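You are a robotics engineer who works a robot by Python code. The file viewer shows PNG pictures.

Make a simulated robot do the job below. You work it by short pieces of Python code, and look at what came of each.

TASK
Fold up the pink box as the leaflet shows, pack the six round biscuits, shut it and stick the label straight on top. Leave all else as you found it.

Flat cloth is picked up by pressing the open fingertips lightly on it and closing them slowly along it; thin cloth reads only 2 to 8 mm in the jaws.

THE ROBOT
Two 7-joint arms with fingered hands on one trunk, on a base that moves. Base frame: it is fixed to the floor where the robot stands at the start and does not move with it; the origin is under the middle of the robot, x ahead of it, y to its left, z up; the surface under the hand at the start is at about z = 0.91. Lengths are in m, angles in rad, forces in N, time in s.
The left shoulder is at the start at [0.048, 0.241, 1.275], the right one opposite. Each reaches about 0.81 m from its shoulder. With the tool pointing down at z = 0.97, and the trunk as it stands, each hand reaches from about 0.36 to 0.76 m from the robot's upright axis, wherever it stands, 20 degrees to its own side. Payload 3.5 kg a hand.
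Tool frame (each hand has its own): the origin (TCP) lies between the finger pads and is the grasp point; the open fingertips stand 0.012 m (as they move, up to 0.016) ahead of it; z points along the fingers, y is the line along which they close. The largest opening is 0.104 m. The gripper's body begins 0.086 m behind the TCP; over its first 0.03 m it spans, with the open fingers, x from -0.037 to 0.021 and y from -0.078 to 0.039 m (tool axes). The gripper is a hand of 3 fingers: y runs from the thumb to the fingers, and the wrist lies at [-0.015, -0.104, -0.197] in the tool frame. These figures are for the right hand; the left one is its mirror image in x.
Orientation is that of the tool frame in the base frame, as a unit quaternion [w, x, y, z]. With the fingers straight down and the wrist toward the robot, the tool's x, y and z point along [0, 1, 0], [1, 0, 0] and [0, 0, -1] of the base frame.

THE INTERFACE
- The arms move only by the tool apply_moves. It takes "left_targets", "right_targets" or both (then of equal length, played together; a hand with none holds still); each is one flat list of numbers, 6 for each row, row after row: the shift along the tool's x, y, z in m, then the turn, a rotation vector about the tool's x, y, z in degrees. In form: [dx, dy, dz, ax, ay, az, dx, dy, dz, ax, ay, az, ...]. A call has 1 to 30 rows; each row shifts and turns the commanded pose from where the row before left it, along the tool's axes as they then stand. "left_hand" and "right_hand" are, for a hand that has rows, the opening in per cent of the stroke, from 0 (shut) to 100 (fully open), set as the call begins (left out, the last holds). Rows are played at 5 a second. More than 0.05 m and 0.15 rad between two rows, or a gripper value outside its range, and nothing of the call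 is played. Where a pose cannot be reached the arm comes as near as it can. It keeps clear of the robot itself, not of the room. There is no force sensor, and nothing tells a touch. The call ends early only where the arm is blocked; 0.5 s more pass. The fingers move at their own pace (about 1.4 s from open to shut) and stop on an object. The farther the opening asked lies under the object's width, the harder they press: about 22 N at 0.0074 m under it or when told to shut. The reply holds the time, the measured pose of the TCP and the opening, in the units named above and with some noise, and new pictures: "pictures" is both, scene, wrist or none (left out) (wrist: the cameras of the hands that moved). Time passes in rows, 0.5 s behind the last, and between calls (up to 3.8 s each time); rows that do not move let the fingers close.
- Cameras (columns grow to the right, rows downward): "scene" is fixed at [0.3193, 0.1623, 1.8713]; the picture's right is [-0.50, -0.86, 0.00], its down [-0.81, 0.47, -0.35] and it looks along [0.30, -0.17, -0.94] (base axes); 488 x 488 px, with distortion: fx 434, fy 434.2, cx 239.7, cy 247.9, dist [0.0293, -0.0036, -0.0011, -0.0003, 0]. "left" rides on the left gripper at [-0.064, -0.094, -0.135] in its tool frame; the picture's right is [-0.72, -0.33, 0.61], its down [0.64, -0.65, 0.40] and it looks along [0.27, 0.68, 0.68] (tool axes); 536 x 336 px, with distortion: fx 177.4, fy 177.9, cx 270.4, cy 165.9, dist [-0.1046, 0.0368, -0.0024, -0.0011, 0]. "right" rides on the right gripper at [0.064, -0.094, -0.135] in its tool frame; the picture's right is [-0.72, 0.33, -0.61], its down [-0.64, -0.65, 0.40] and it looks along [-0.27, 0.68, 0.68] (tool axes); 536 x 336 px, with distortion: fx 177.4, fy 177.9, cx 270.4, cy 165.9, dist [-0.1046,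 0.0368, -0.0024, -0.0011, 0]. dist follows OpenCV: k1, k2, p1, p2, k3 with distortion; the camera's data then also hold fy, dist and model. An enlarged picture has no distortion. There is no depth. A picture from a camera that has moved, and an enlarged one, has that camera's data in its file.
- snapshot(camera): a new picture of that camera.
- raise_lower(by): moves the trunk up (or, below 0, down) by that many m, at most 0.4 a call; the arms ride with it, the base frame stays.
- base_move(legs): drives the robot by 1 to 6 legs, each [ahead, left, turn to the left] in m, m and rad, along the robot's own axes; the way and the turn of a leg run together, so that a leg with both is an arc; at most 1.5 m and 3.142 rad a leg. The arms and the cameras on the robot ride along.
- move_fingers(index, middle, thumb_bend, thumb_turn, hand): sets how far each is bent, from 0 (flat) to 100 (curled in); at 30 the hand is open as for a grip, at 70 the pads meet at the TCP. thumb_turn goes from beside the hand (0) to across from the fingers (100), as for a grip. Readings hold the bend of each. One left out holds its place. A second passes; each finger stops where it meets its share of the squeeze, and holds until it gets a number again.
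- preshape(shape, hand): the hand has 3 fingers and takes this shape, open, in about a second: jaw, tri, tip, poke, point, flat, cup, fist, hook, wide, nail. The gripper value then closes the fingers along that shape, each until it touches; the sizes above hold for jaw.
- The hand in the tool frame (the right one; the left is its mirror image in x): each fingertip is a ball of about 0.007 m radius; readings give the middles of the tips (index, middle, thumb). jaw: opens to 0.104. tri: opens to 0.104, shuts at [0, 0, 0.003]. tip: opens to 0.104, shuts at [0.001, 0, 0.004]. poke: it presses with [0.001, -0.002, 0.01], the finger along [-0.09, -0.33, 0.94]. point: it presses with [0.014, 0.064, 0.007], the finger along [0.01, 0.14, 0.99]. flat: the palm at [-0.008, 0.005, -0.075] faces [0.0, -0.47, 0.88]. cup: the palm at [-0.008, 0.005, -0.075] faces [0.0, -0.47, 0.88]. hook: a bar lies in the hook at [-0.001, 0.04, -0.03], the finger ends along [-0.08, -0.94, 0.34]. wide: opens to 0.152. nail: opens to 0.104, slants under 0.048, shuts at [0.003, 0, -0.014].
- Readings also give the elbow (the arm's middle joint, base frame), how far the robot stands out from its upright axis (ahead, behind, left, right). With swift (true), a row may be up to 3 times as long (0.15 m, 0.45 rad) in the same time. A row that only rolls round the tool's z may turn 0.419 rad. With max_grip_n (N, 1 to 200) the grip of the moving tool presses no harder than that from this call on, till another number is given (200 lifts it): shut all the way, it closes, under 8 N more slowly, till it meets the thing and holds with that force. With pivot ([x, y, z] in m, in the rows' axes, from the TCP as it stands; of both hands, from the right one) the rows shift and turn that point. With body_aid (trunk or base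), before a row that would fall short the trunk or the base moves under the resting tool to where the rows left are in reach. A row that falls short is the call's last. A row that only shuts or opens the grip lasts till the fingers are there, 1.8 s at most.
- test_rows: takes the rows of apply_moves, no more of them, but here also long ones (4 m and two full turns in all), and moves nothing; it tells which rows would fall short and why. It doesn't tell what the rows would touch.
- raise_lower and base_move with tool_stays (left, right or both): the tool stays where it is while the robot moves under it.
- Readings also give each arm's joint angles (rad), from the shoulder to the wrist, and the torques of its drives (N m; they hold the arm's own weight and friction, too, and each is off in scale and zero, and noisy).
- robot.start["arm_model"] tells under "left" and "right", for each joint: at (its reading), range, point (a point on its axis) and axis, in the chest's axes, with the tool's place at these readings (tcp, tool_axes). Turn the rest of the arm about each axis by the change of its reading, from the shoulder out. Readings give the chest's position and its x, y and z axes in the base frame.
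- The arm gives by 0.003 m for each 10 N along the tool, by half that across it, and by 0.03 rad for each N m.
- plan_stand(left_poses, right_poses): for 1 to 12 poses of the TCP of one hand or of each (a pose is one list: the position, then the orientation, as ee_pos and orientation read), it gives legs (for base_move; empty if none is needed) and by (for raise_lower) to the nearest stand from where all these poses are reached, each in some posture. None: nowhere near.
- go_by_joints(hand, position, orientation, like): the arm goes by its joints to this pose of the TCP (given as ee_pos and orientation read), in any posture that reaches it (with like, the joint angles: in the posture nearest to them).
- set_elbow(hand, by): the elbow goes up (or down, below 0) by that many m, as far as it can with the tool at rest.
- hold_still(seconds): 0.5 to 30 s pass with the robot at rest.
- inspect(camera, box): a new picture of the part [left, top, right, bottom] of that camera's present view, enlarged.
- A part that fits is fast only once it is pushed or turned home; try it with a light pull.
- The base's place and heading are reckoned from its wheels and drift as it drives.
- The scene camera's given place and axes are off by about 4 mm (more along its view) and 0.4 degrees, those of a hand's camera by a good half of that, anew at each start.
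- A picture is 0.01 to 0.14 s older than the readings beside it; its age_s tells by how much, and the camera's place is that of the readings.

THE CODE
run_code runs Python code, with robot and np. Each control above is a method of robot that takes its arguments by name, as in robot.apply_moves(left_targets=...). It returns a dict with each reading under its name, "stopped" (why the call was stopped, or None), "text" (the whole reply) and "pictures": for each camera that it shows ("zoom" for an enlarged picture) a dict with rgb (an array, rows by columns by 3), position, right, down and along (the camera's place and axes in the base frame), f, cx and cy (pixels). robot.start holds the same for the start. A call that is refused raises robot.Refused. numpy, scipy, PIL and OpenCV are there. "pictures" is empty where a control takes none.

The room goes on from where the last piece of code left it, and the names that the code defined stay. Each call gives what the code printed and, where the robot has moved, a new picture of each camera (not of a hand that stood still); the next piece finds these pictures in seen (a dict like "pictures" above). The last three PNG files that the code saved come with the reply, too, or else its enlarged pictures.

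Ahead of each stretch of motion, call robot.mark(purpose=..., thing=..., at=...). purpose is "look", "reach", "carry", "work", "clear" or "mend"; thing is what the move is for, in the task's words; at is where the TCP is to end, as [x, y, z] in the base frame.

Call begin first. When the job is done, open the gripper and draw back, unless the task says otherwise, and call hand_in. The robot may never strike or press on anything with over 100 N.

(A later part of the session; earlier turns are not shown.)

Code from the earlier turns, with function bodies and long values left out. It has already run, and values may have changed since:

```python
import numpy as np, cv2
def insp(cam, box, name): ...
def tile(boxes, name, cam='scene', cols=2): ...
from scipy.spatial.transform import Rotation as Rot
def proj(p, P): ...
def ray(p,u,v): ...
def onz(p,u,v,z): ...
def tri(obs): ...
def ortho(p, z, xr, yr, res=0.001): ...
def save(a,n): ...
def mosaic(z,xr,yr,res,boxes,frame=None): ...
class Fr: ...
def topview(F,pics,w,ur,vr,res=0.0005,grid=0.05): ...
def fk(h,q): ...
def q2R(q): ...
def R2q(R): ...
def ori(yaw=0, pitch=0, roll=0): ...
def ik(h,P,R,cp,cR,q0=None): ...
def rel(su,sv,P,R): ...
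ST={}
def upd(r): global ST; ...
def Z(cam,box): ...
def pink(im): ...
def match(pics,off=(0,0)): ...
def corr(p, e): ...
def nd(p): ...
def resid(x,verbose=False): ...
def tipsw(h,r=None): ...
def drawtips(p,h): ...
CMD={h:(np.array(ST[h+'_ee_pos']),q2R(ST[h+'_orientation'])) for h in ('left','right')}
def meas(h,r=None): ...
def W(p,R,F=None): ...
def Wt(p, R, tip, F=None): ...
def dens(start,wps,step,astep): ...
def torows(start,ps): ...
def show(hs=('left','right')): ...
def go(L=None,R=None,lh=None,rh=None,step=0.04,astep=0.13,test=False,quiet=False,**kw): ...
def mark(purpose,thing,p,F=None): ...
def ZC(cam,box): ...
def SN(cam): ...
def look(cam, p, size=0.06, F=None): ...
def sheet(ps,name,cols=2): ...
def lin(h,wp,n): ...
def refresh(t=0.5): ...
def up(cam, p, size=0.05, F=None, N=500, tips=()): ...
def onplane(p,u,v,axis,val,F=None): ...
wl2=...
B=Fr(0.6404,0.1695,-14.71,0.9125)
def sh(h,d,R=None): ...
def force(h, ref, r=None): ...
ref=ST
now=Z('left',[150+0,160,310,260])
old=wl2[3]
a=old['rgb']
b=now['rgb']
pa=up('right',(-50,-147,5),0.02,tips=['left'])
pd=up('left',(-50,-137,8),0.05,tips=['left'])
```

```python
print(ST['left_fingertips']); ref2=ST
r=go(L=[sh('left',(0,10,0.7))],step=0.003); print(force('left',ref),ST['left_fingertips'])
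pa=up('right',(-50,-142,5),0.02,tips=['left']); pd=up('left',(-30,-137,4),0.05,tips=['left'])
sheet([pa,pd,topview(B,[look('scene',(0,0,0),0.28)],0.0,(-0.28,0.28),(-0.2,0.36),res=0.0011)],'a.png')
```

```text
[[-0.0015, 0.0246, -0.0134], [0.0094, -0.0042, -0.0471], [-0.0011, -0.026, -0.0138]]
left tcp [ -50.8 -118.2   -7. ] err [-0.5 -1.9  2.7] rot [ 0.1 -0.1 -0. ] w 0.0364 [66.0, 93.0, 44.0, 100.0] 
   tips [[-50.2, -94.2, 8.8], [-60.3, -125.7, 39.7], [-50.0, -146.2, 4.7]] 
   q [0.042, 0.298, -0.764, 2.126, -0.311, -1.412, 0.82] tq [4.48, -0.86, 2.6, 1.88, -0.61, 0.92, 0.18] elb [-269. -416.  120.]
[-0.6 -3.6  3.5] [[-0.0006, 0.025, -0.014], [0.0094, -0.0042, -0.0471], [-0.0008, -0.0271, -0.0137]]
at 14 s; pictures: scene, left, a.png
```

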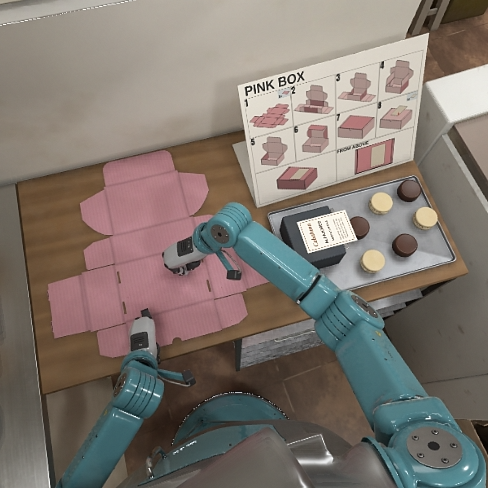

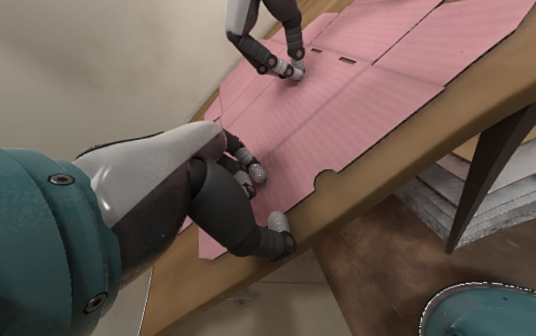

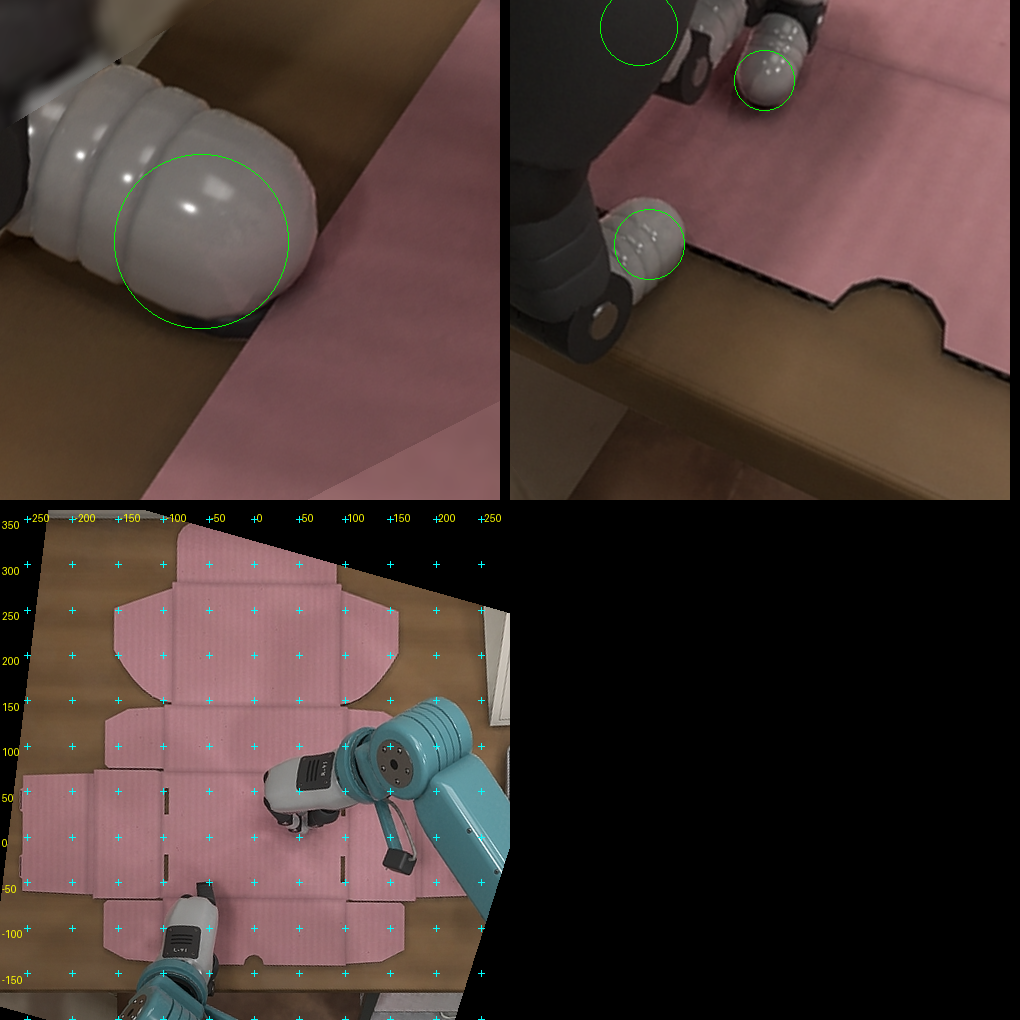

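```python
p0L,R0L=CMD['left']
def arcL(th,extra=(0,0,0)): 
    a=np.radians(th); return (p0L+B.dw(np.array([0,73*(1-np.cos(a)),73*np.sin(a)+2.5])/1000+np.array(extra)/1000),R0L)
r=go(L=[arcL(t,(0,-0.7,0)) for t in (3,9,15,22)],step=0.02); print(force('left',ref),ST['left_fingertips'])
tl=B.b(tipsw('left'))*1000
pa=up('right',tl[2]+[0,10,0],0.04,tips=['left']); pd=up('left',(-10,-127,20),0.08,tips=['left'])
sheet([pa,pd],'a.png')
```

```text
left tcp [ -51.3 -111.5   20.3] err [-1.   0.2  0.1] rot [ 0.  -0.1  0.1] w 0.0365 [67.0, 93.0, 46.0, 100.0] 
   tips [[-50.7, -87.5, 36.0], [-60.7, -119.0, 67.0], [-49.9, -138.3, 33.6]] 
   q [0.08, 0.279, -0.744, 2.189, -0.281, -1.504, 0.771] tq [4.92, -1.86, 2.04, 2.95, -0.58, 0.6, 0.18] elb [-266. -405.  116.]
[ 0.3  0.4 -0.9] [[-0.0006, 0.025, -0.014], [0.0094, -0.0042, -0.0471], [-0.0014, -0.0258, -0.0151]]
at 15 s; pictures: scene, left, a.png
```

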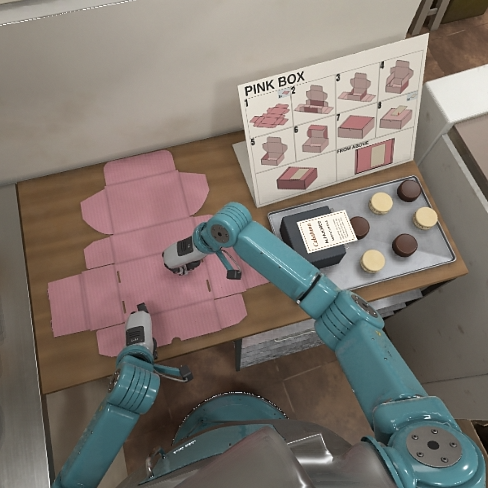

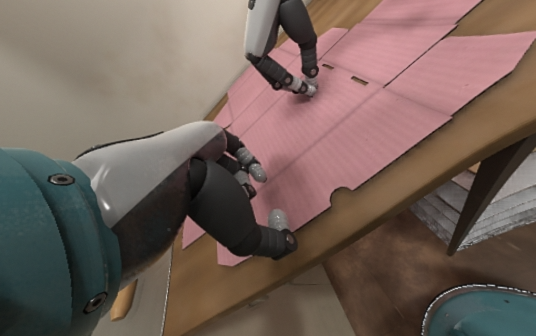

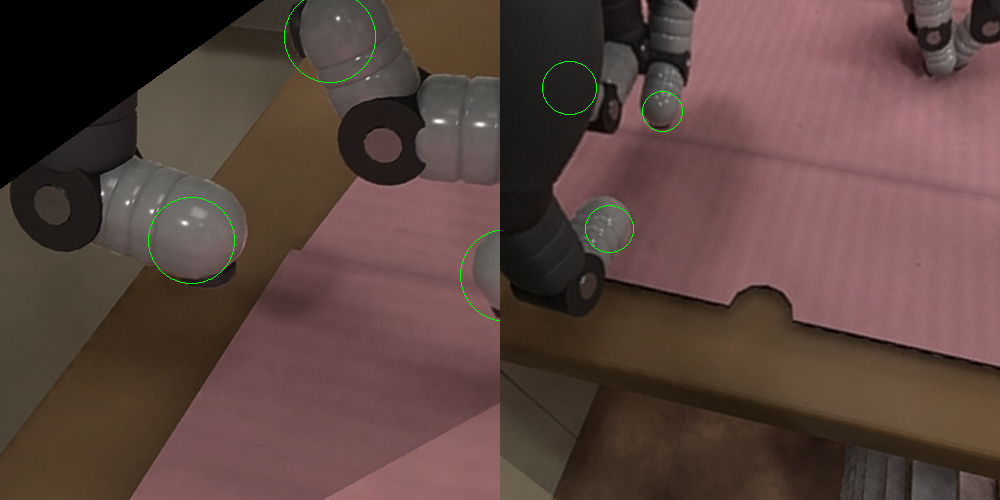

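```python
def allpics(cam):
    if cam=='scene':
        return [SN(cam)]+[ZC(cam,[x,y,x+110,y+110]) for x in (10,110,200) for y in (90,190,290)]
    return [SN(cam)]+[ZC(cam,[x,y,x+190,y+120]) for x in (0,170,346) for y in (0,108,216)]
wr=allpics('right'); wl=allpics('left'); ws=allpics('scene')
sheet([topview(B,p,0.0005,(-0.2,0.2),(-0.18,0.0),res=0.0004,grid=0.025) for p in (wr,wl,ws)],'a.png',cols=1)
```

```text
at 15 s; pictures: a.png
```

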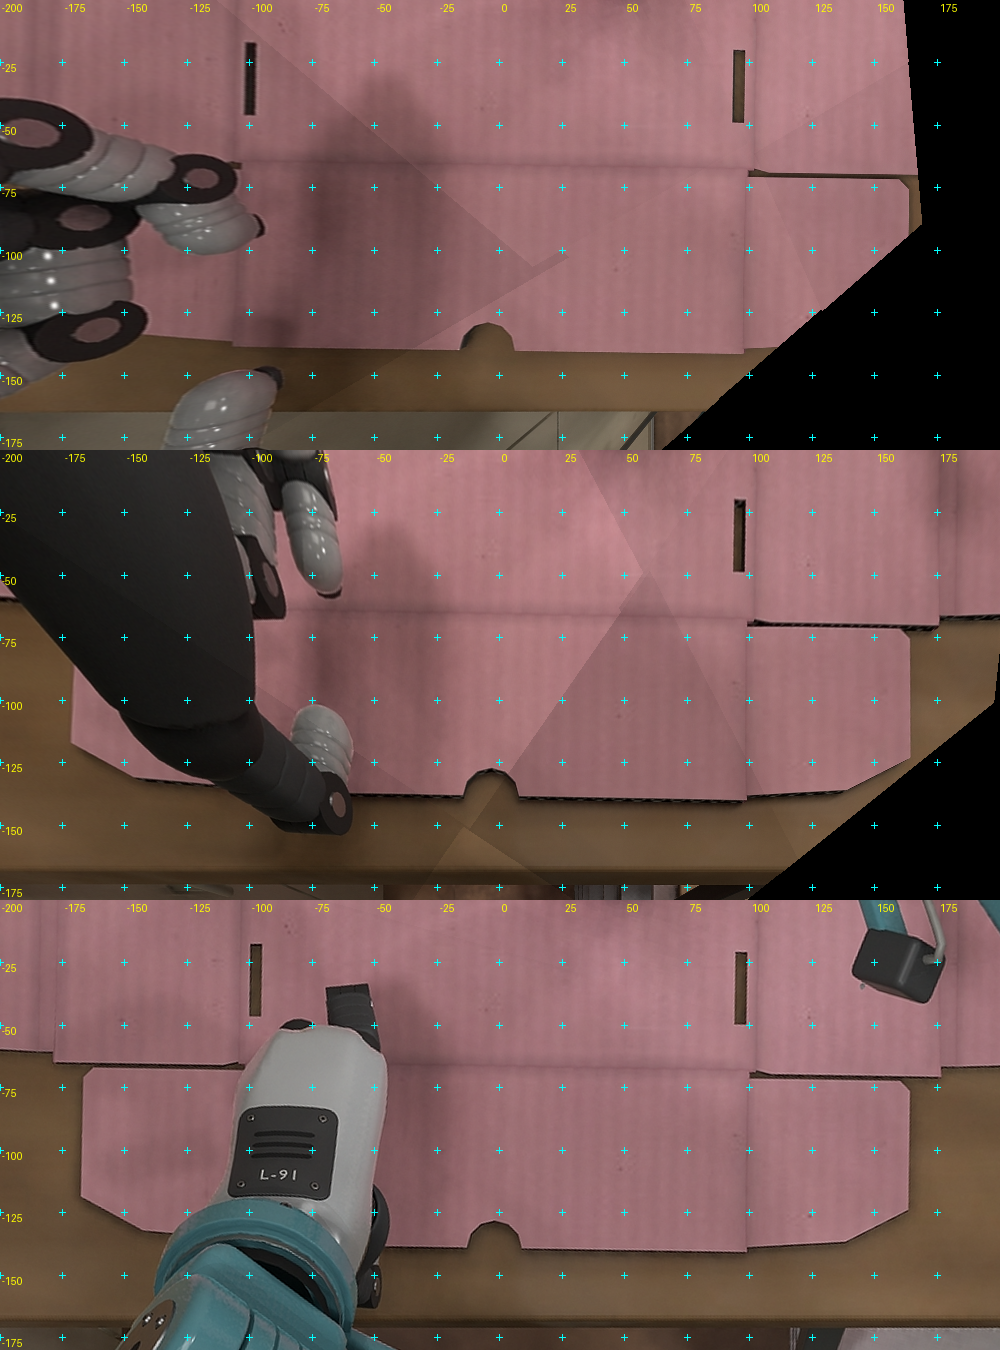

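```python
TH=np.array([-1.2,-26.0,-14.3])
RL1=ori(-25,28)
Lw=[Wt((-42,-184,22),RL1,TH),Wt((-42,-182,-15),RL1,TH)]
go(L=Lw,test=True)
def arcpt(hv,rad,th,off,u):
    # point at distance rad from a hinge at v=hv (axis u) on a front-pointing sheet raised by th, off below it
    a=np.radians(th); return np.array([u,hv-rad*np.cos(a)-off*np.sin(a),-2+rad*np.sin(a)-off*np.cos(a)])
go(L=Lw+[Wt(arcpt(14,196,t,8,-42),ori(-25,28-t*0.3),TH) for t in (10,20,30,40,50,60)],test=True)
go(R=[sh('right',(0,-58,0)),W((45,-20,30),ori(88,0)),W((40,52,20),ori(95,0)),W((40,54,9),ori(95,0))],test=True)
```

```text
6 rows: every row is in reach
left fingertips at the last pose, as now bent (base frame): [[0.51, 0.228, 0.921], [0.484, 0.262, 0.937], [0.474, 0.256, 0.898]]
12 rows: every row is in reach
left fingertips at the last pose, as now bent (base frame): [[0.602, 0.202, 1.085], [0.582, 0.231, 1.112], [0.562, 0.233, 1.077]]
7 rows: every row is in reach
right fingertips at the last pose, as now bent (base frame): [[0.676, 0.12, 0.918], [0.693, 0.114, 0.92], [0.683, 0.113, 0.921]]
at 15 s; pictures: scene
```

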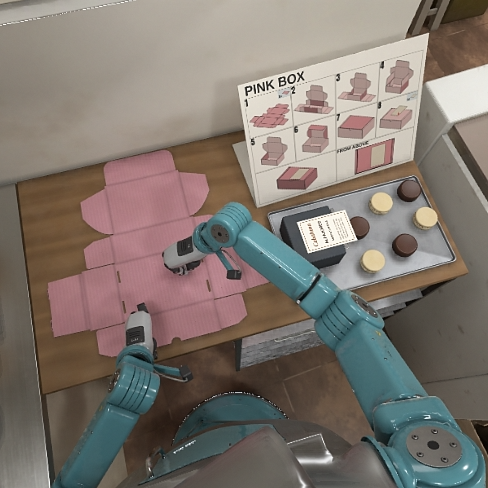

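```python
mark('mend','pink box',(55,-45,11))
Lw=[Wt((-42,-184,22),RL1,TH),Wt((-42,-182,-13.5),RL1,TH)+(0.02,)]
go(L=Lw)
ref=ST
go(R=[sh('right',(0,-4,-0.7)),sh('right',(0,-58,-0.7))],step=0.012); print(force('left',ref))
ws=allpics('scene')
sheet([topview(B,ws,0.0005,(-0.3,0.3),(-0.24,0.36),res=0.0007)],'a.png',cols=1)
tl=B.b(tipsw('left'))*1000
sheet([up('left',tl[2]+[10,0,0],0.05,tips=['left']),up('right',tl[2]+[0,20,10],0.06,tips=['left'])],'b.png')
```

```text
left tcp [ -31.  -155.5  -13.7] err [-0.5 -0.9  0.2] rot [ 0.3 -0.1 -0.1] w 0.0365 [67.0, 93.0, 46.0, 100.0] 
   tips [[-23.9, -141.8, 10.5], [-50.6, -175.1, 25.8], [-42.4, -183.1, -12.6]] 
   q [-0.188, 0.581, -0.843, 2.128, -0.696, -0.642, 1.005] tq [1.41, 0.8, 2.09, 3.5, -0.4, 0.52, 0.14] elb [-350. -478.  152.]
right tcp [ 55.4 -42.8  12.7] err [-0.5  2.4  4.4] rot [ 0.4  0.2 -0.1] w 0.0 [71.0, 72.0, 72.0, 100.0] 
   tips [[52.6, -48.8, 9.4], [56.7, -31.6, 10.1], [57.6, -41.3, 12.4]] 
   q [0.625, 0.264, -0.787, 1.543, 0.969, -1.25, -0.663] tq [7.9, 0.08, 0.36, 2.32, 0.29, -0.49, 0.16] elb [ 342. -261.  176.]
[-1.1 -1.2  1. ]
at 19 s; pictures: scene, right, left, a.png, b.png
```

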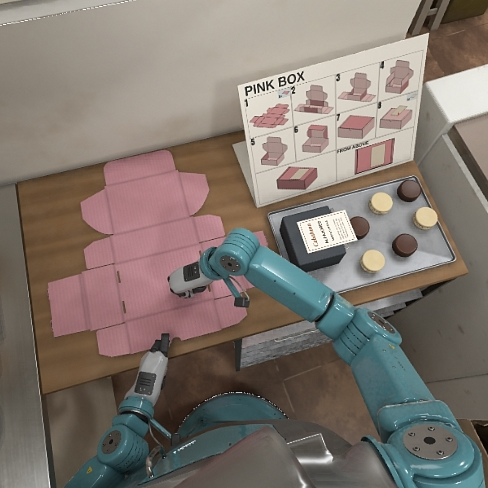

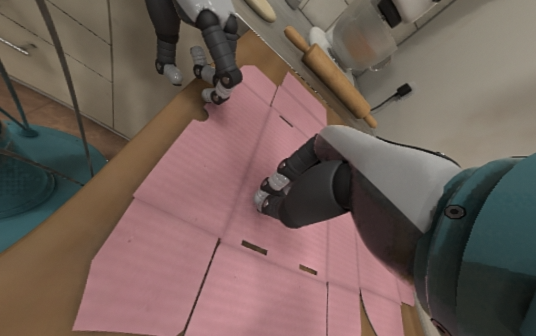

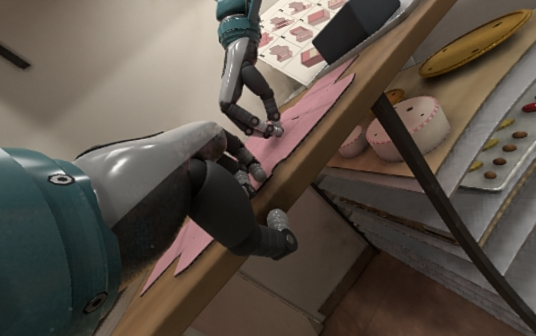

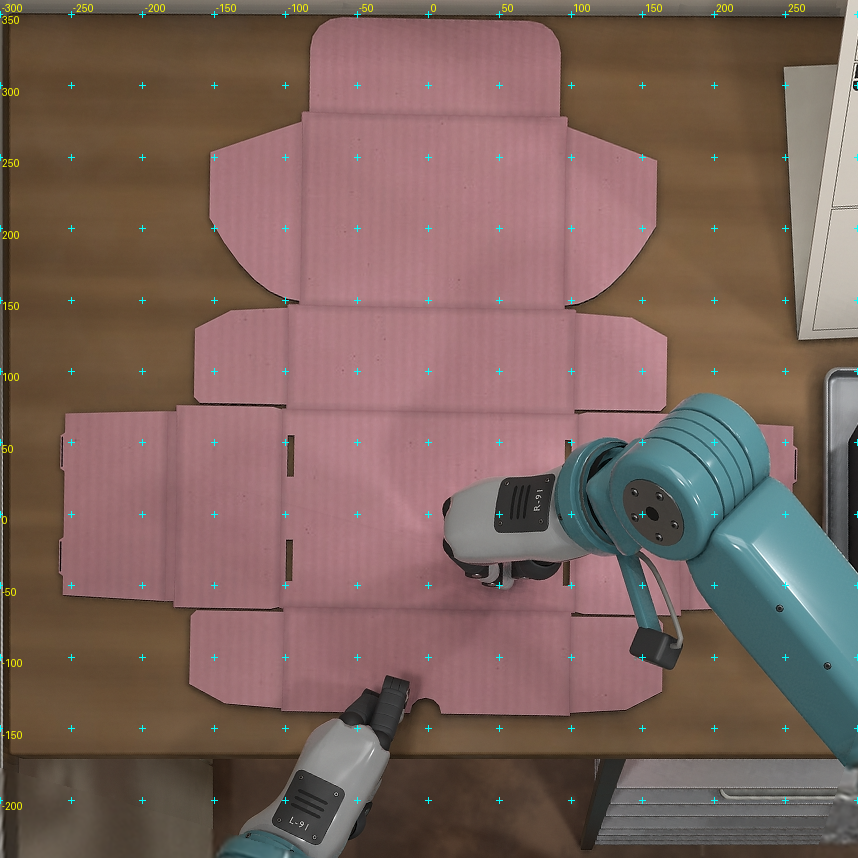

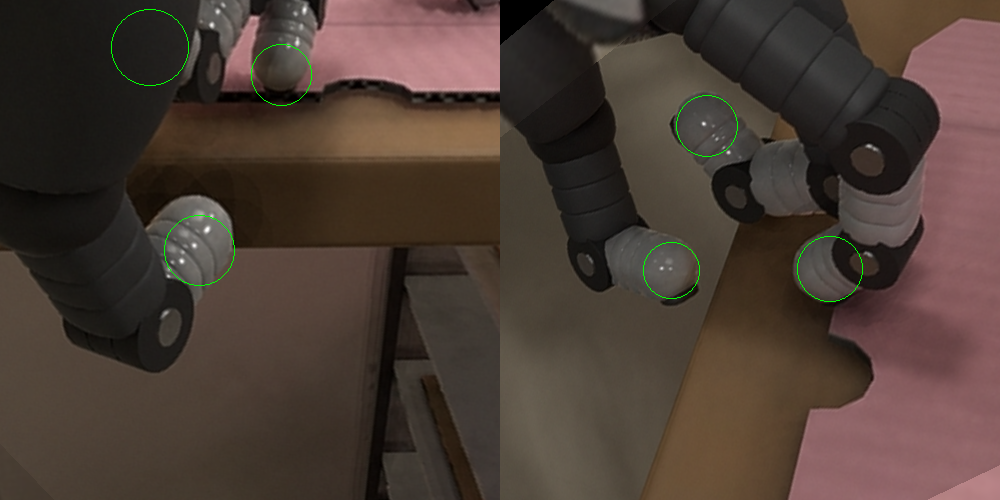

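```python
pre=ST
mark('mend','pink box',(25,-45,10))
go(R=[sh('right',(0,0,12)),W((25,10,20),ori(88,0))],rh=100,step=0.015)
print('force before',-force('right',pre)); ref=ST
print(ST['right_fingertips'])
tr=B.b(tipsw('right'))*1000
sheet([up('left',tr[2],0.03,tips=['right']),up('right',tr[0],0.03,tips=['right']),up('right',tr[2],0.03,tips=['right']),up('left',(70,-140,0),0.04)],'b.png')
```

```text
right tcp [26.4 10.1 18.4] err [ 1.4  0.1 -1.6] rot [-0.2 -0.  -0.2] w 0.103 [33.0, 30.0, 30.0, 97.0] 
   tips [[-27.6, 6.2, 14.5], [-31.8, 23.8, 15.0], [85.4, 7.4, 15.9]] 
   q [0.836, 0.086, -0.798, 1.124, 1.096, -1.271, -0.935] tq [16.02, -1.74, 3.26, 3.56, 0.27, 0.31, 0.07] elb [ 286. -211.  213.]
force before [ 2.5  3.7 10.5]
[[0.006, 0.0538, 0.0039], [-0.0114, 0.0587, 0.0033], [0.0005, -0.0591, 0.0025]]
at 20 s; pictures: scene, right, b.png
```

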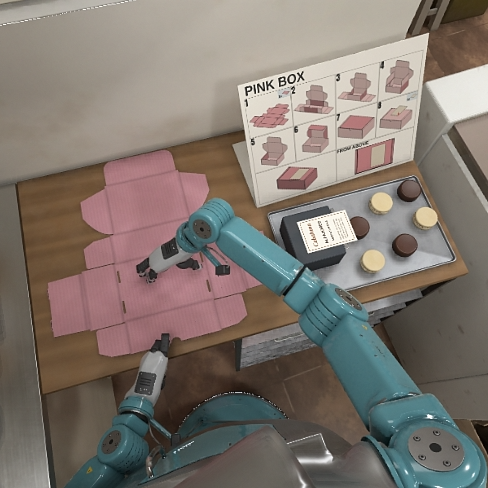

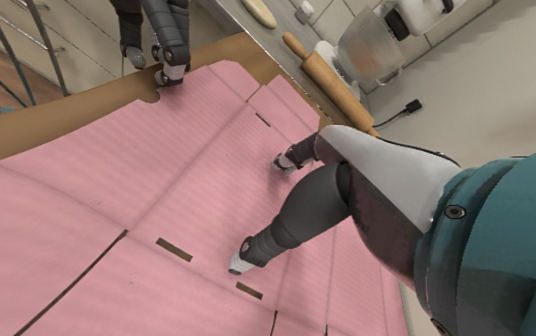

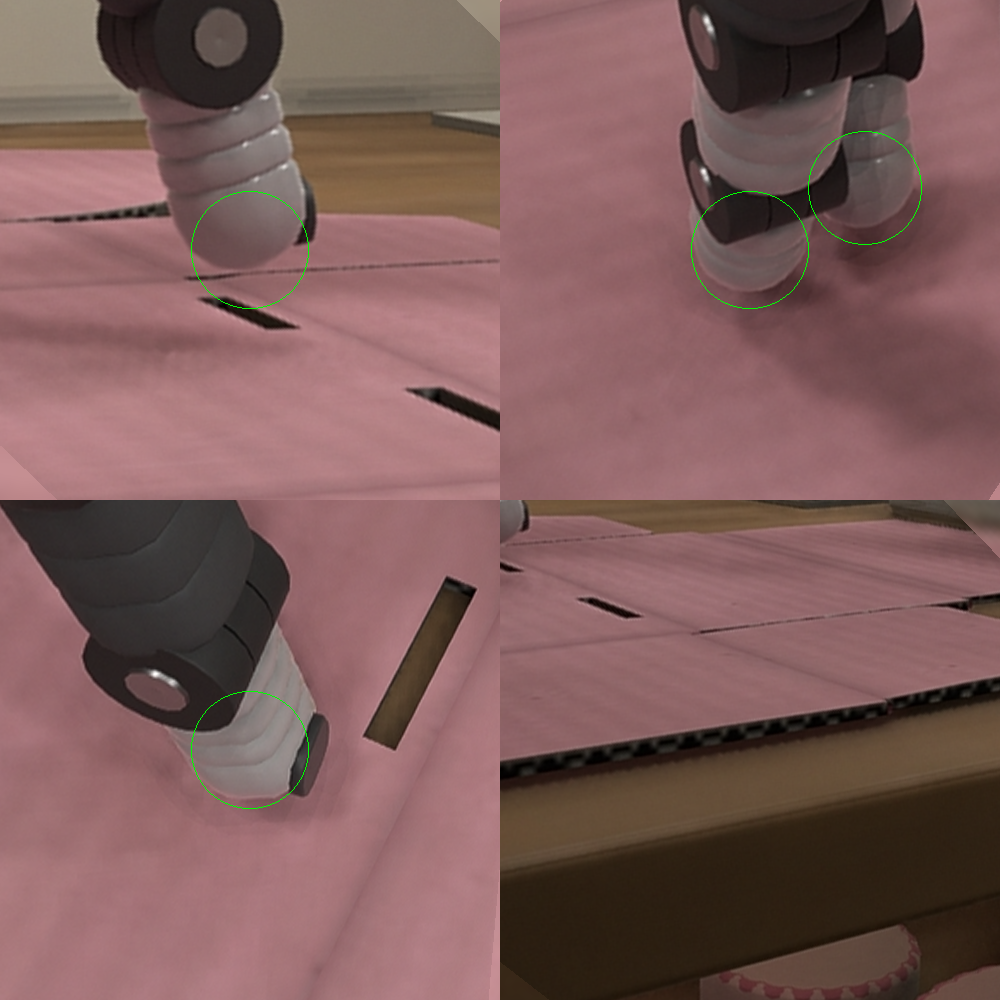

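```python
def sync(h):
    p,R=meas(h); CMD[h]=(p,CMD[h][1])
sync('right'); ref=ST
go(R=[sh('right',(0,0,-9.0),ori(88,0.3))+(0.005,),sh('right',(0,-56,-9.0),ori(88,0.3))],step=0.012); print(force('right',ref),ST['right_fingertips'])
ws=allpics('scene')
sheet([topview(B,ws,0.0005,(-0.3,0.3),(-0.24,0.36),res=0.0007)],'a.png',cols=1)
```

```text
right tcp [ 27.5 -45.   12.8] err [1.1 0.9 3.4] rot [-0.1  0.3 -0.2] w 0.1031 [33.0, 30.0, 30.0, 97.0] 
   tips [[-26.5, -48.9, 9.4], [-30.7, -31.3, 10.1], [86.5, -47.8, 9.7]] 
   q [0.684, 0.183, -0.827, 1.435, 1.026, -1.278, -0.782] tq [14.05, -2.02, 2.91, 3.24, 0.34, 0.19, 0.01] elb [ 317. -244.  183.]
[1.  0.7 2.3] [[0.006, 0.0538, 0.0039], [-0.0114, 0.0587, 0.0033], [0.0005, -0.0591, 0.0025]]
at 22 s; pictures: scene, right, a.png
```

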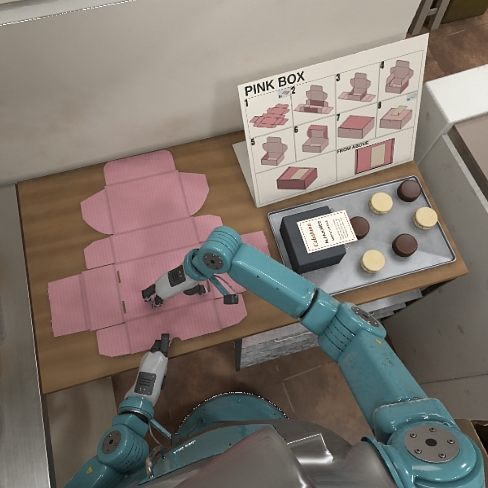

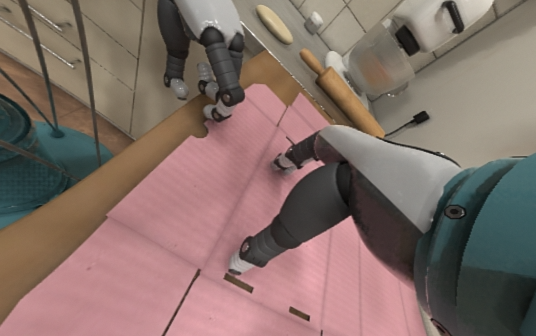

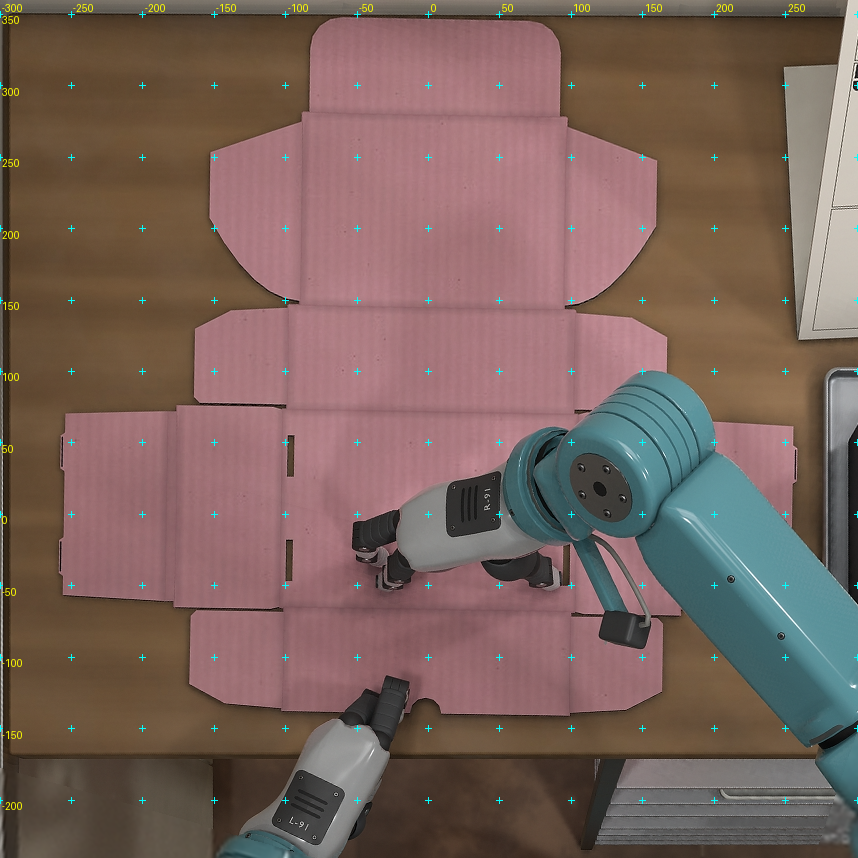

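```python
for s in (pre,ref,ST): print(s['chest position'],s['chest axes'][0],s['right_ee_pos'],s['right_joint torques'])
def fkw(h,r=None):
    r=r or ST; cR=np.array(r['chest axes']).T; p,R,_=fk(h,r[h+'_joint angles']); return B.b(cR@p+np.array(r['chest position']))*1000
for s in (pre,ref,ST): print(fkw('right',s),B.b(s['right_ee_pos'])*1000,fkw('left',s),B.b(s['left_ee_pos'])*1000)
tr=B.b(tipsw('right'))*1000
sheet([up('left',tr[2],0.02,tips=['right']),up('left',tr[0],0.02,tips=['right']),up('right',tr[0],0.03,tips=['right']),up('right',tr[2],0.03,tips=['right'])],'b.png')
```

```text
[0.1895, 0.2457, 1.3257] [0.9643, -0.2597, -0.0517] [0.5849, 0.1268, 0.9252] [7.9, 0.08, 0.36, 2.32, 0.29, -0.49, 0.16]
[0.1893, 0.2456, 1.3256] [0.9643, -0.2597, -0.0516] [0.6435, 0.1414, 0.9309] [16.02, -1.74, 3.26, 3.56, 0.27, 0.31, 0.07]
[0.1893, 0.2457, 1.3257] [0.9643, -0.2596, -0.0516] [0.5899, 0.1543, 0.9253] [14.05, -2.02, 2.91, 3.24, 0.34, 0.19, 0.01]
[ 56.531  -42.2576  10.8956] [ 55.3934 -42.8382  12.7   ] [ -29.2583 -155.496   -14.0614] [ -31.1596 -155.4059  -14.1   ]
[27.1993 10.3619 19.3913] [26.3918 10.1337 18.4   ] [ -29.1212 -155.6243  -14.1221] [ -31.0121 -155.574   -14.    ]
[ 27.0206 -45.724   11.8606] [ 27.5251 -44.9851  12.8   ] [ -29.9039 -155.7235  -14.3559] [ -31.2309 -155.528   -14.    ]
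at 22 s; pictures: b.png
```

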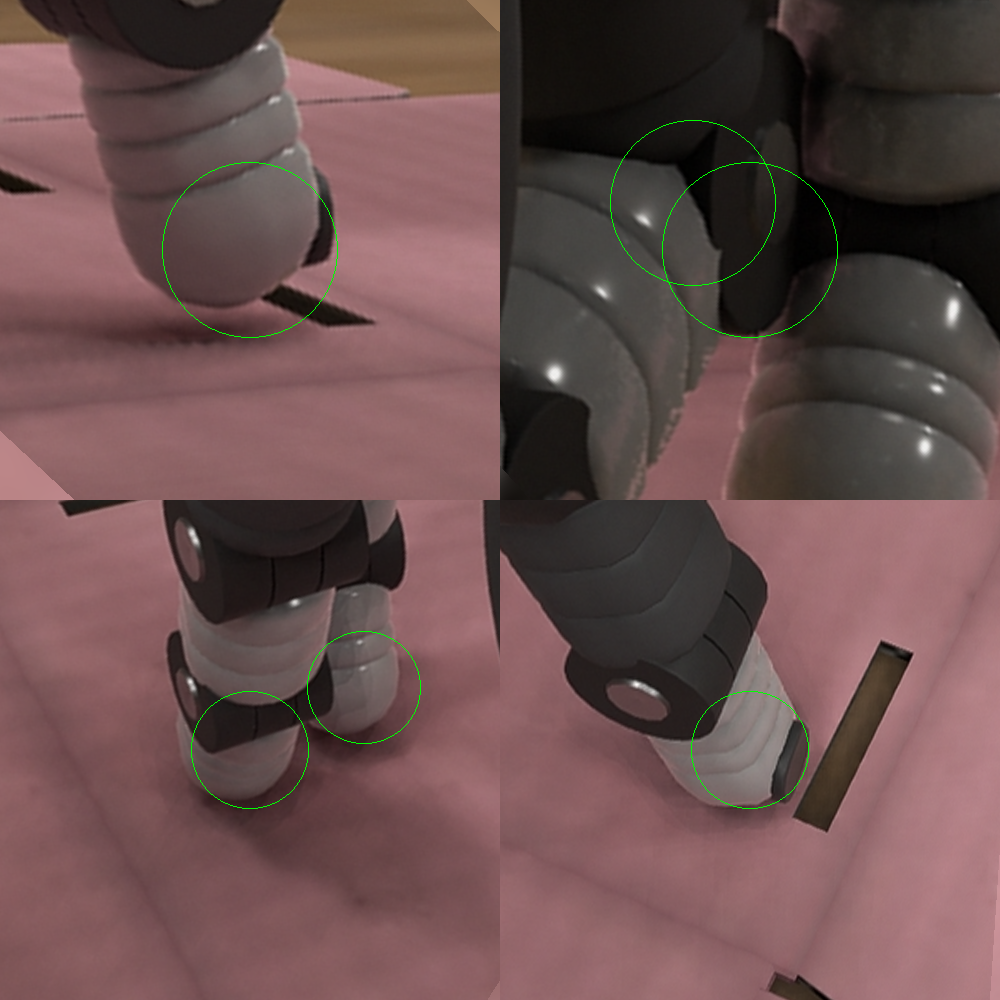

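```python
pR=CMD['right'][0]; print(B.b(pR)*1000)
go(R=[sh('right',(0,55,0))+(0.03,),sh('right',(0,55,-5.5))+(0.003,)]); print(force('right',ref),fkw('right'))
F=force('right',ref)
if F[2]>2.5:
    go(R=[sh('right',(0,-57,0))],step=0.012); print(force('right',ref),fkw('right'))
ws=allpics('scene')
sheet([topview(B,ws,0.0005,(-0.3,0.3),(-0.24,0.36),res=0.0007)],'a.png',cols=1)
```

```text
[ 26.3918 -45.8663   9.4   ]
right tcp [25.4  9.6 10.9] err [-1.   0.4  7. ] rot [ 0.1  0.8 -0.2] w 0.1028 [33.0, 30.0, 30.0, 97.0] 
   tips [[-28.6, 5.6, 8.0], [-32.9, 23.2, 8.7], [84.4, 6.8, 7.3]] 
   q [0.819, 0.082, -0.792, 1.101, 1.101, -1.239, -0.972] tq [12.28, -0.95, 1.45, 2.25, -0.04, 0.08, 0.0] elb [ 287. -212.  209.]
[1.7 0.4 7.2] [25.4231 11.5888 10.1379]
right tcp [ 23.1 -46.2  11. ] err [-3.3  1.7  7.1] rot [ 0.3  0.8 -0.3] w 0.0992 [30.0, 30.0, 34.0, 98.0] 
   tips [[-36.5, -49.4, 9.0], [-36.5, -32.2, 8.1], [83.1, -48.2, 9.2]] 
   q [0.677, 0.18, -0.824, 1.431, 1.025, -1.262, -0.791] tq [10.6, -1.8, 1.03, 2.77, 0.19, -0.41, 0.08] elb [ 315. -245.  179.]
[1.8 2.9 7.3] [ 23.8926 -43.9488  10.8772]
at 25 s; pictures: scene, right, a.png
```

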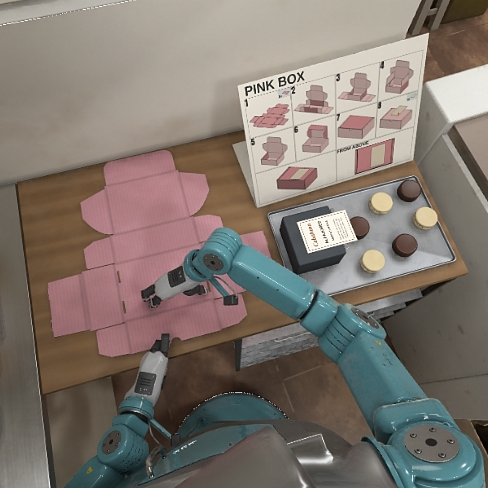

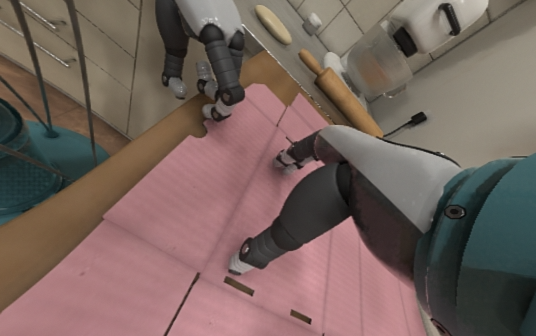

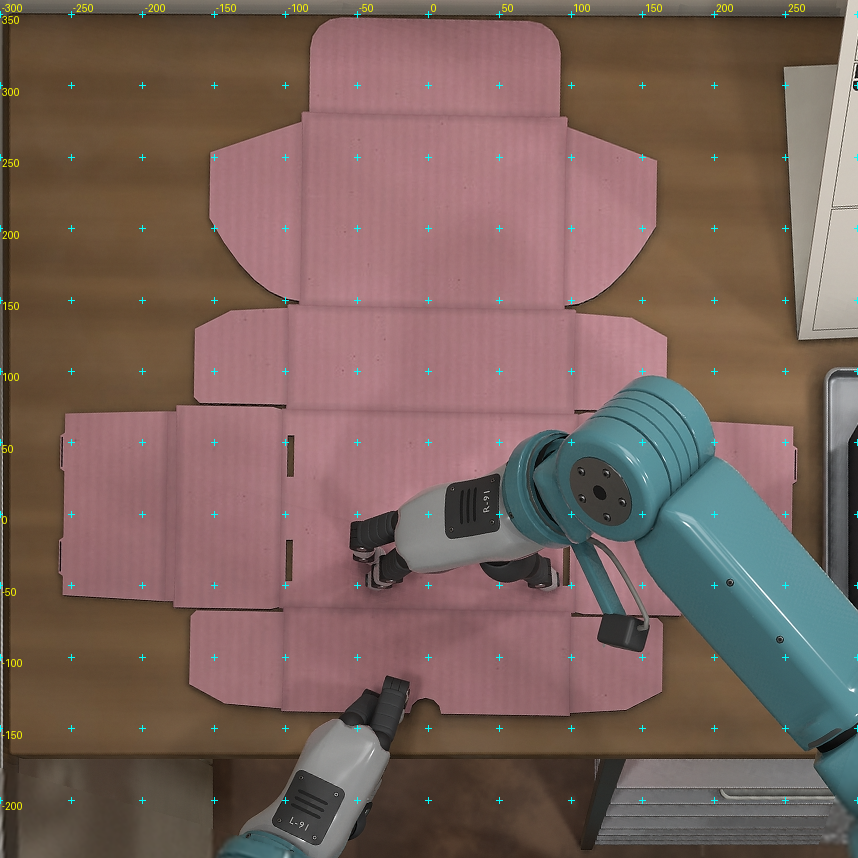

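```python
CMD['right']=(CMD['right'][0]+B.dw([0.0007,0.0003,0.0029]),CMD['right'][1])
IX=np.array([-0.6,25.0,-14.0])
RL2=ori(0,-5); RR2=ori(60,0)
Lw=[Wt((-42,-186,15),RL1,TH),Wt((-110,-60,45),ori(-10,12),IX),Wt((-200,86,22),RL2,IX)]
Rw=[sh('right',(5,5,18)),W((120,40,40),ori(72,0)),W((200,88,26),RR2)]
go(L=Lw,R=Rw,test=True)
go(L=Lw+[Wt((-200,86,3),RL2,IX),Wt((-200,14,3),RL2,IX)],R=Rw+[W((200,88,10),RR2),W((200,20,10),RR2)],test=True)
```

```text
9 rows: every row is in reach
left fingertips at the last pose, as now bent (base frame): [[0.774, 0.341, 0.935], [0.751, 0.357, 0.97], [0.725, 0.352, 0.94]]
right fingertips at the last pose, as now bent (base frame): [[0.712, 0.001, 0.935], [0.725, -0.01, 0.934], [0.632, -0.087, 0.937]]
12 rows: every row is in reach
left fingertips at the last pose, as now bent (base frame): [[0.704, 0.359, 0.916], [0.682, 0.375, 0.951], [0.655, 0.371, 0.921]]
right fingertips at the last pose, as now bent (base frame): [[0.646, 0.019, 0.919], [0.659, 0.007, 0.918], [0.567, -0.07, 0.921]]
at 25 s; pictures: scene
```

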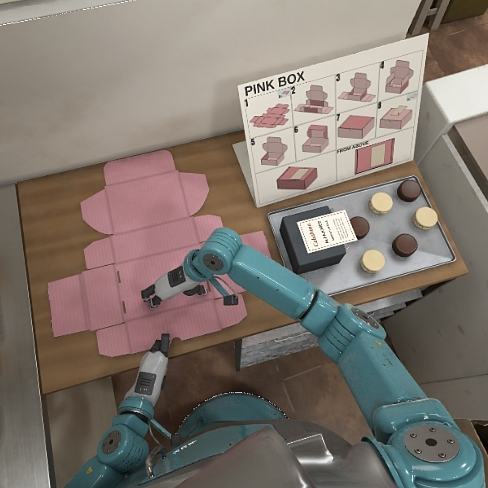

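```python
def show(hs=('left','right')):
    for h in hs:
        p,R=meas(h); pc,Rc=CMD[h]
        print(h,'cmd',np.round(B.b(pc)*1000,1),'tcp',np.round(B.b(p)*1000,1),'fk',np.round(fkw(h),1),'rot',np.round(np.degrees(B.db(Rot.from_matrix(R@Rc.T).as_rotvec())),1),'w',ST[h+'_grip_width'],ST[h+'_bend'],'\n   tips',np.round(B.b(tipsw(h))*1000,1).tolist(),'\n   q',ST[h+'_joint angles'],'elb',np.round(B.b(ST[h+'_elbow'])*1000))
mark('mend','pink box',(-200,62,10))
go(L=Lw,R=Rw,rh=0,step=0.035)
ref=ST
sheet([up('left',(-200,80,5),0.05,tips=['left']),up('right',(200,80,5),0.05,tips=['right'])],'b.png')
```

```text
left cmd [-200.6   59.9   10.2] tcp [-201.6   58.2   10. ] fk [-202.    59.8   10.8] rot [ 0.  -0.2 -0. ] w 0.0365 [67.0, 93.0, 46.0, 100.0] 
   tips [[-201.0, 84.3, 21.8], [-211.2, 58.1, 57.2], [-200.3, 33.8, 27.3]] 
   q [0.588, 0.552, -0.628, 1.567, 0.45, -1.236, 0.564] elb [-343. -279.  197.]
right cmd [200.  88.  26.] tcp [196.7  87.1  26.6] fk [197.6  88.2  25.8] rot [ 0.2 -0.  -0.2] w 0.0316 [61.0, 58.0, 57.0, 100.0] 
   tips [[176.8, 91.0, 23.0], [182.6, 107.8, 23.2], [218.2, 73.8, 23.7]] 
   q [0.806, 0.349, -0.593, 1.131, 1.072, -1.182, -0.78] elb [ 372. -224.  218.]
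at 28 s; pictures: scene, right, left, b.png
```

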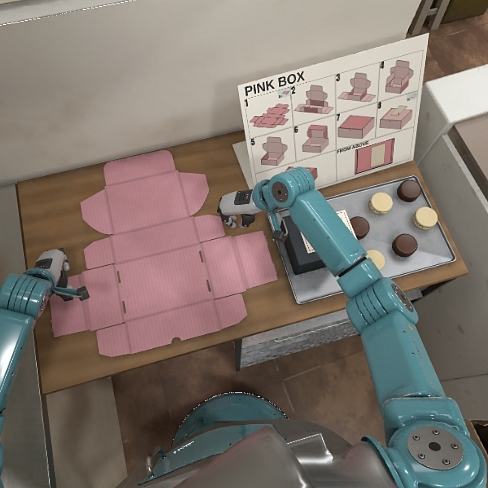

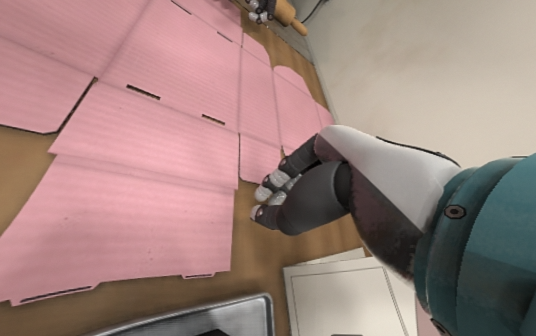

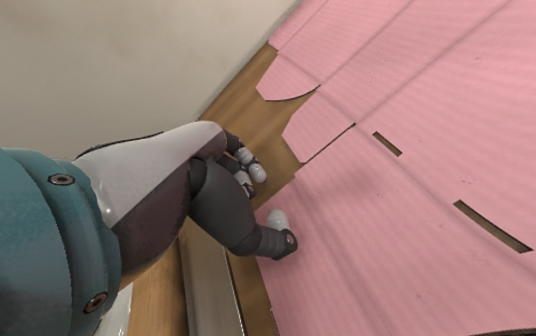

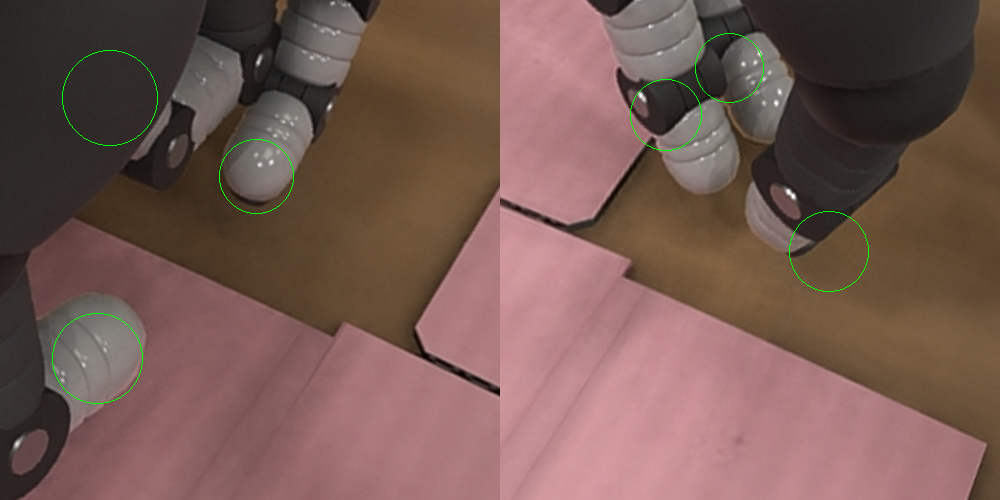

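```python
go(L=[Wt((-200,86,3),RL2,IX)+(0.005,)],R=[W((200,86,9),RR2)+(0.0045,)])
print(force('left',ref),force('right',ref))
sheet([up('left',(-200,80,5),0.04,tips=['left']),up('right',(200,80,5),0.04,tips=['right'])],'b.png')
```

```text
left cmd [-200.6   59.9   -8.8] tcp [-200.2   60.4   -7.5] fk [-201.    61.3   -7.9] rot [ 0.1 -0.1 -0. ] w 0.0366 [68.0, 93.0, 46.0, 100.0] 
   tips [[-197.5, 86.5, 4.2], [-209.7, 60.3, 39.8], [-198.9, 36.0, 9.7]] 
   q [0.576, 0.532, -0.639, 1.513, 0.429, -1.183, 0.559] elb [-337. -281.  190.]
right cmd [200.  86.   9.] tcp [198.7  85.7   9.2] fk [199.6  87.4   9.2] rot [ 0.2  0.1 -0.2] w 0.0 [71.0, 72.0, 71.0, 100.0] 
   tips [[193.7, 81.7, 4.3], [202.5, 94.9, 6.2], [201.4, 85.0, 6.8]] 
   q [0.791, 0.339, -0.592, 1.089, 1.075, -1.148, -0.82] elb [ 363. -226.  217.]
[-0.4  1.7  1.1] [-1.3  0.9  1.3]
at 30 s; pictures: scene, right, left, b.png
```

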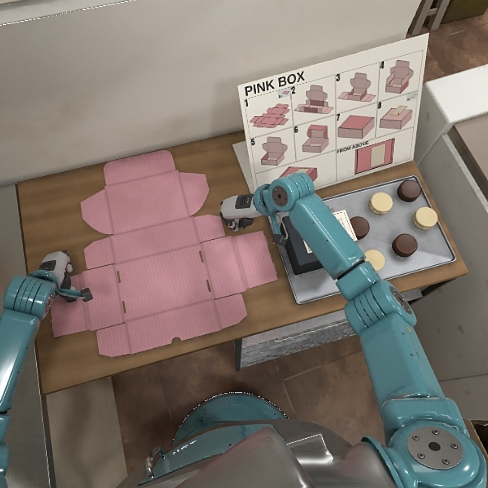

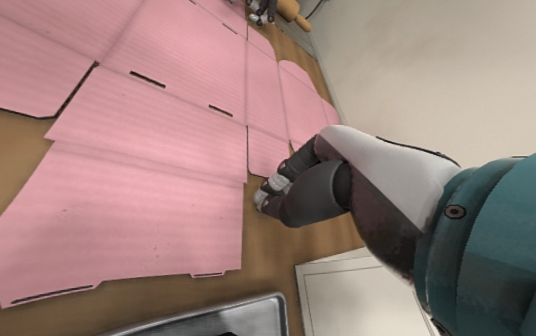

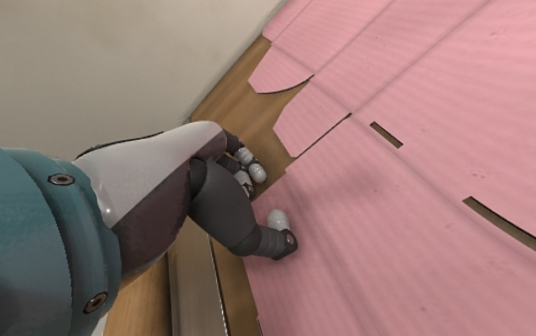

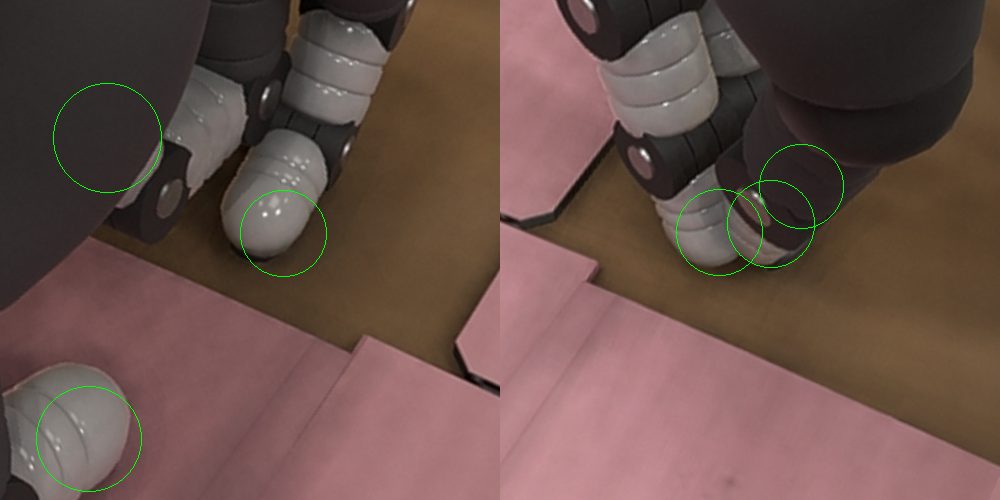

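```python
mark('work','pink box',(-200,-11,-9))
def both(Lw,Rw,n):
    return dict(L=lin('left',Lw,n),R=lin('right',Rw,n))
go(L=[sh('left',(0,-2,-0.7))]+[sh('left',(0,-2-69.5*k/7,-0.7)) for k in range(1,8)],R=[sh('right',(0,-3,-1.8))]+[sh('right',(0,-3-64*k/7,-1.8)) for k in range(1,8)])
print(force('left',ref),force('right',ref))
ws=allpics('scene')
sheet([topview(B,ws,0.0,(-0.3,0.3),(-0.24,0.36),res=0.0007)],'a.png',cols=1)
sheet([up('left',(-200,12,3),0.04,tips=['left']),up('right',(200,12,3),0.04,tips=['right'])],'b.png')
```

```text
left cmd [-200.6  -11.6   -9.5] tcp [-201.3  -11.2   -6.1] fk [-201.2   -9.9   -7. ] rot [ 0.3 -0.3  0.1] w 0.0361 [67.0, 93.0, 46.0, 100.0] 
   tips [[-200.6, 14.8, 5.9], [-210.9, -11.5, 41.1], [-199.9, -35.6, 11.1]] 
   q [0.384, 0.667, -0.627, 1.834, 0.38, -1.246, 0.702] elb [-371. -332.  188.]
right cmd [200.   19.    7.2] tcp [198.6  18.9   9. ] fk [199.7  20.8   9.3] rot [ 0.5  0.2 -0.3] w 0.0 [71.0, 72.0, 71.0, 100.0] 
   tips [[193.6, 15.0, 4.1], [202.5, 28.1, 6.1], [201.4, 18.2, 6.6]] 
   q [0.579, 0.478, -0.576, 1.494, 1.026, -1.171, -0.628] elb [ 405. -280.  187.]
[1.2 4.8 2.3] [-0.2  1.4  7.7]
at 32 s; pictures: scene, right, left, a.png, b.png
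```

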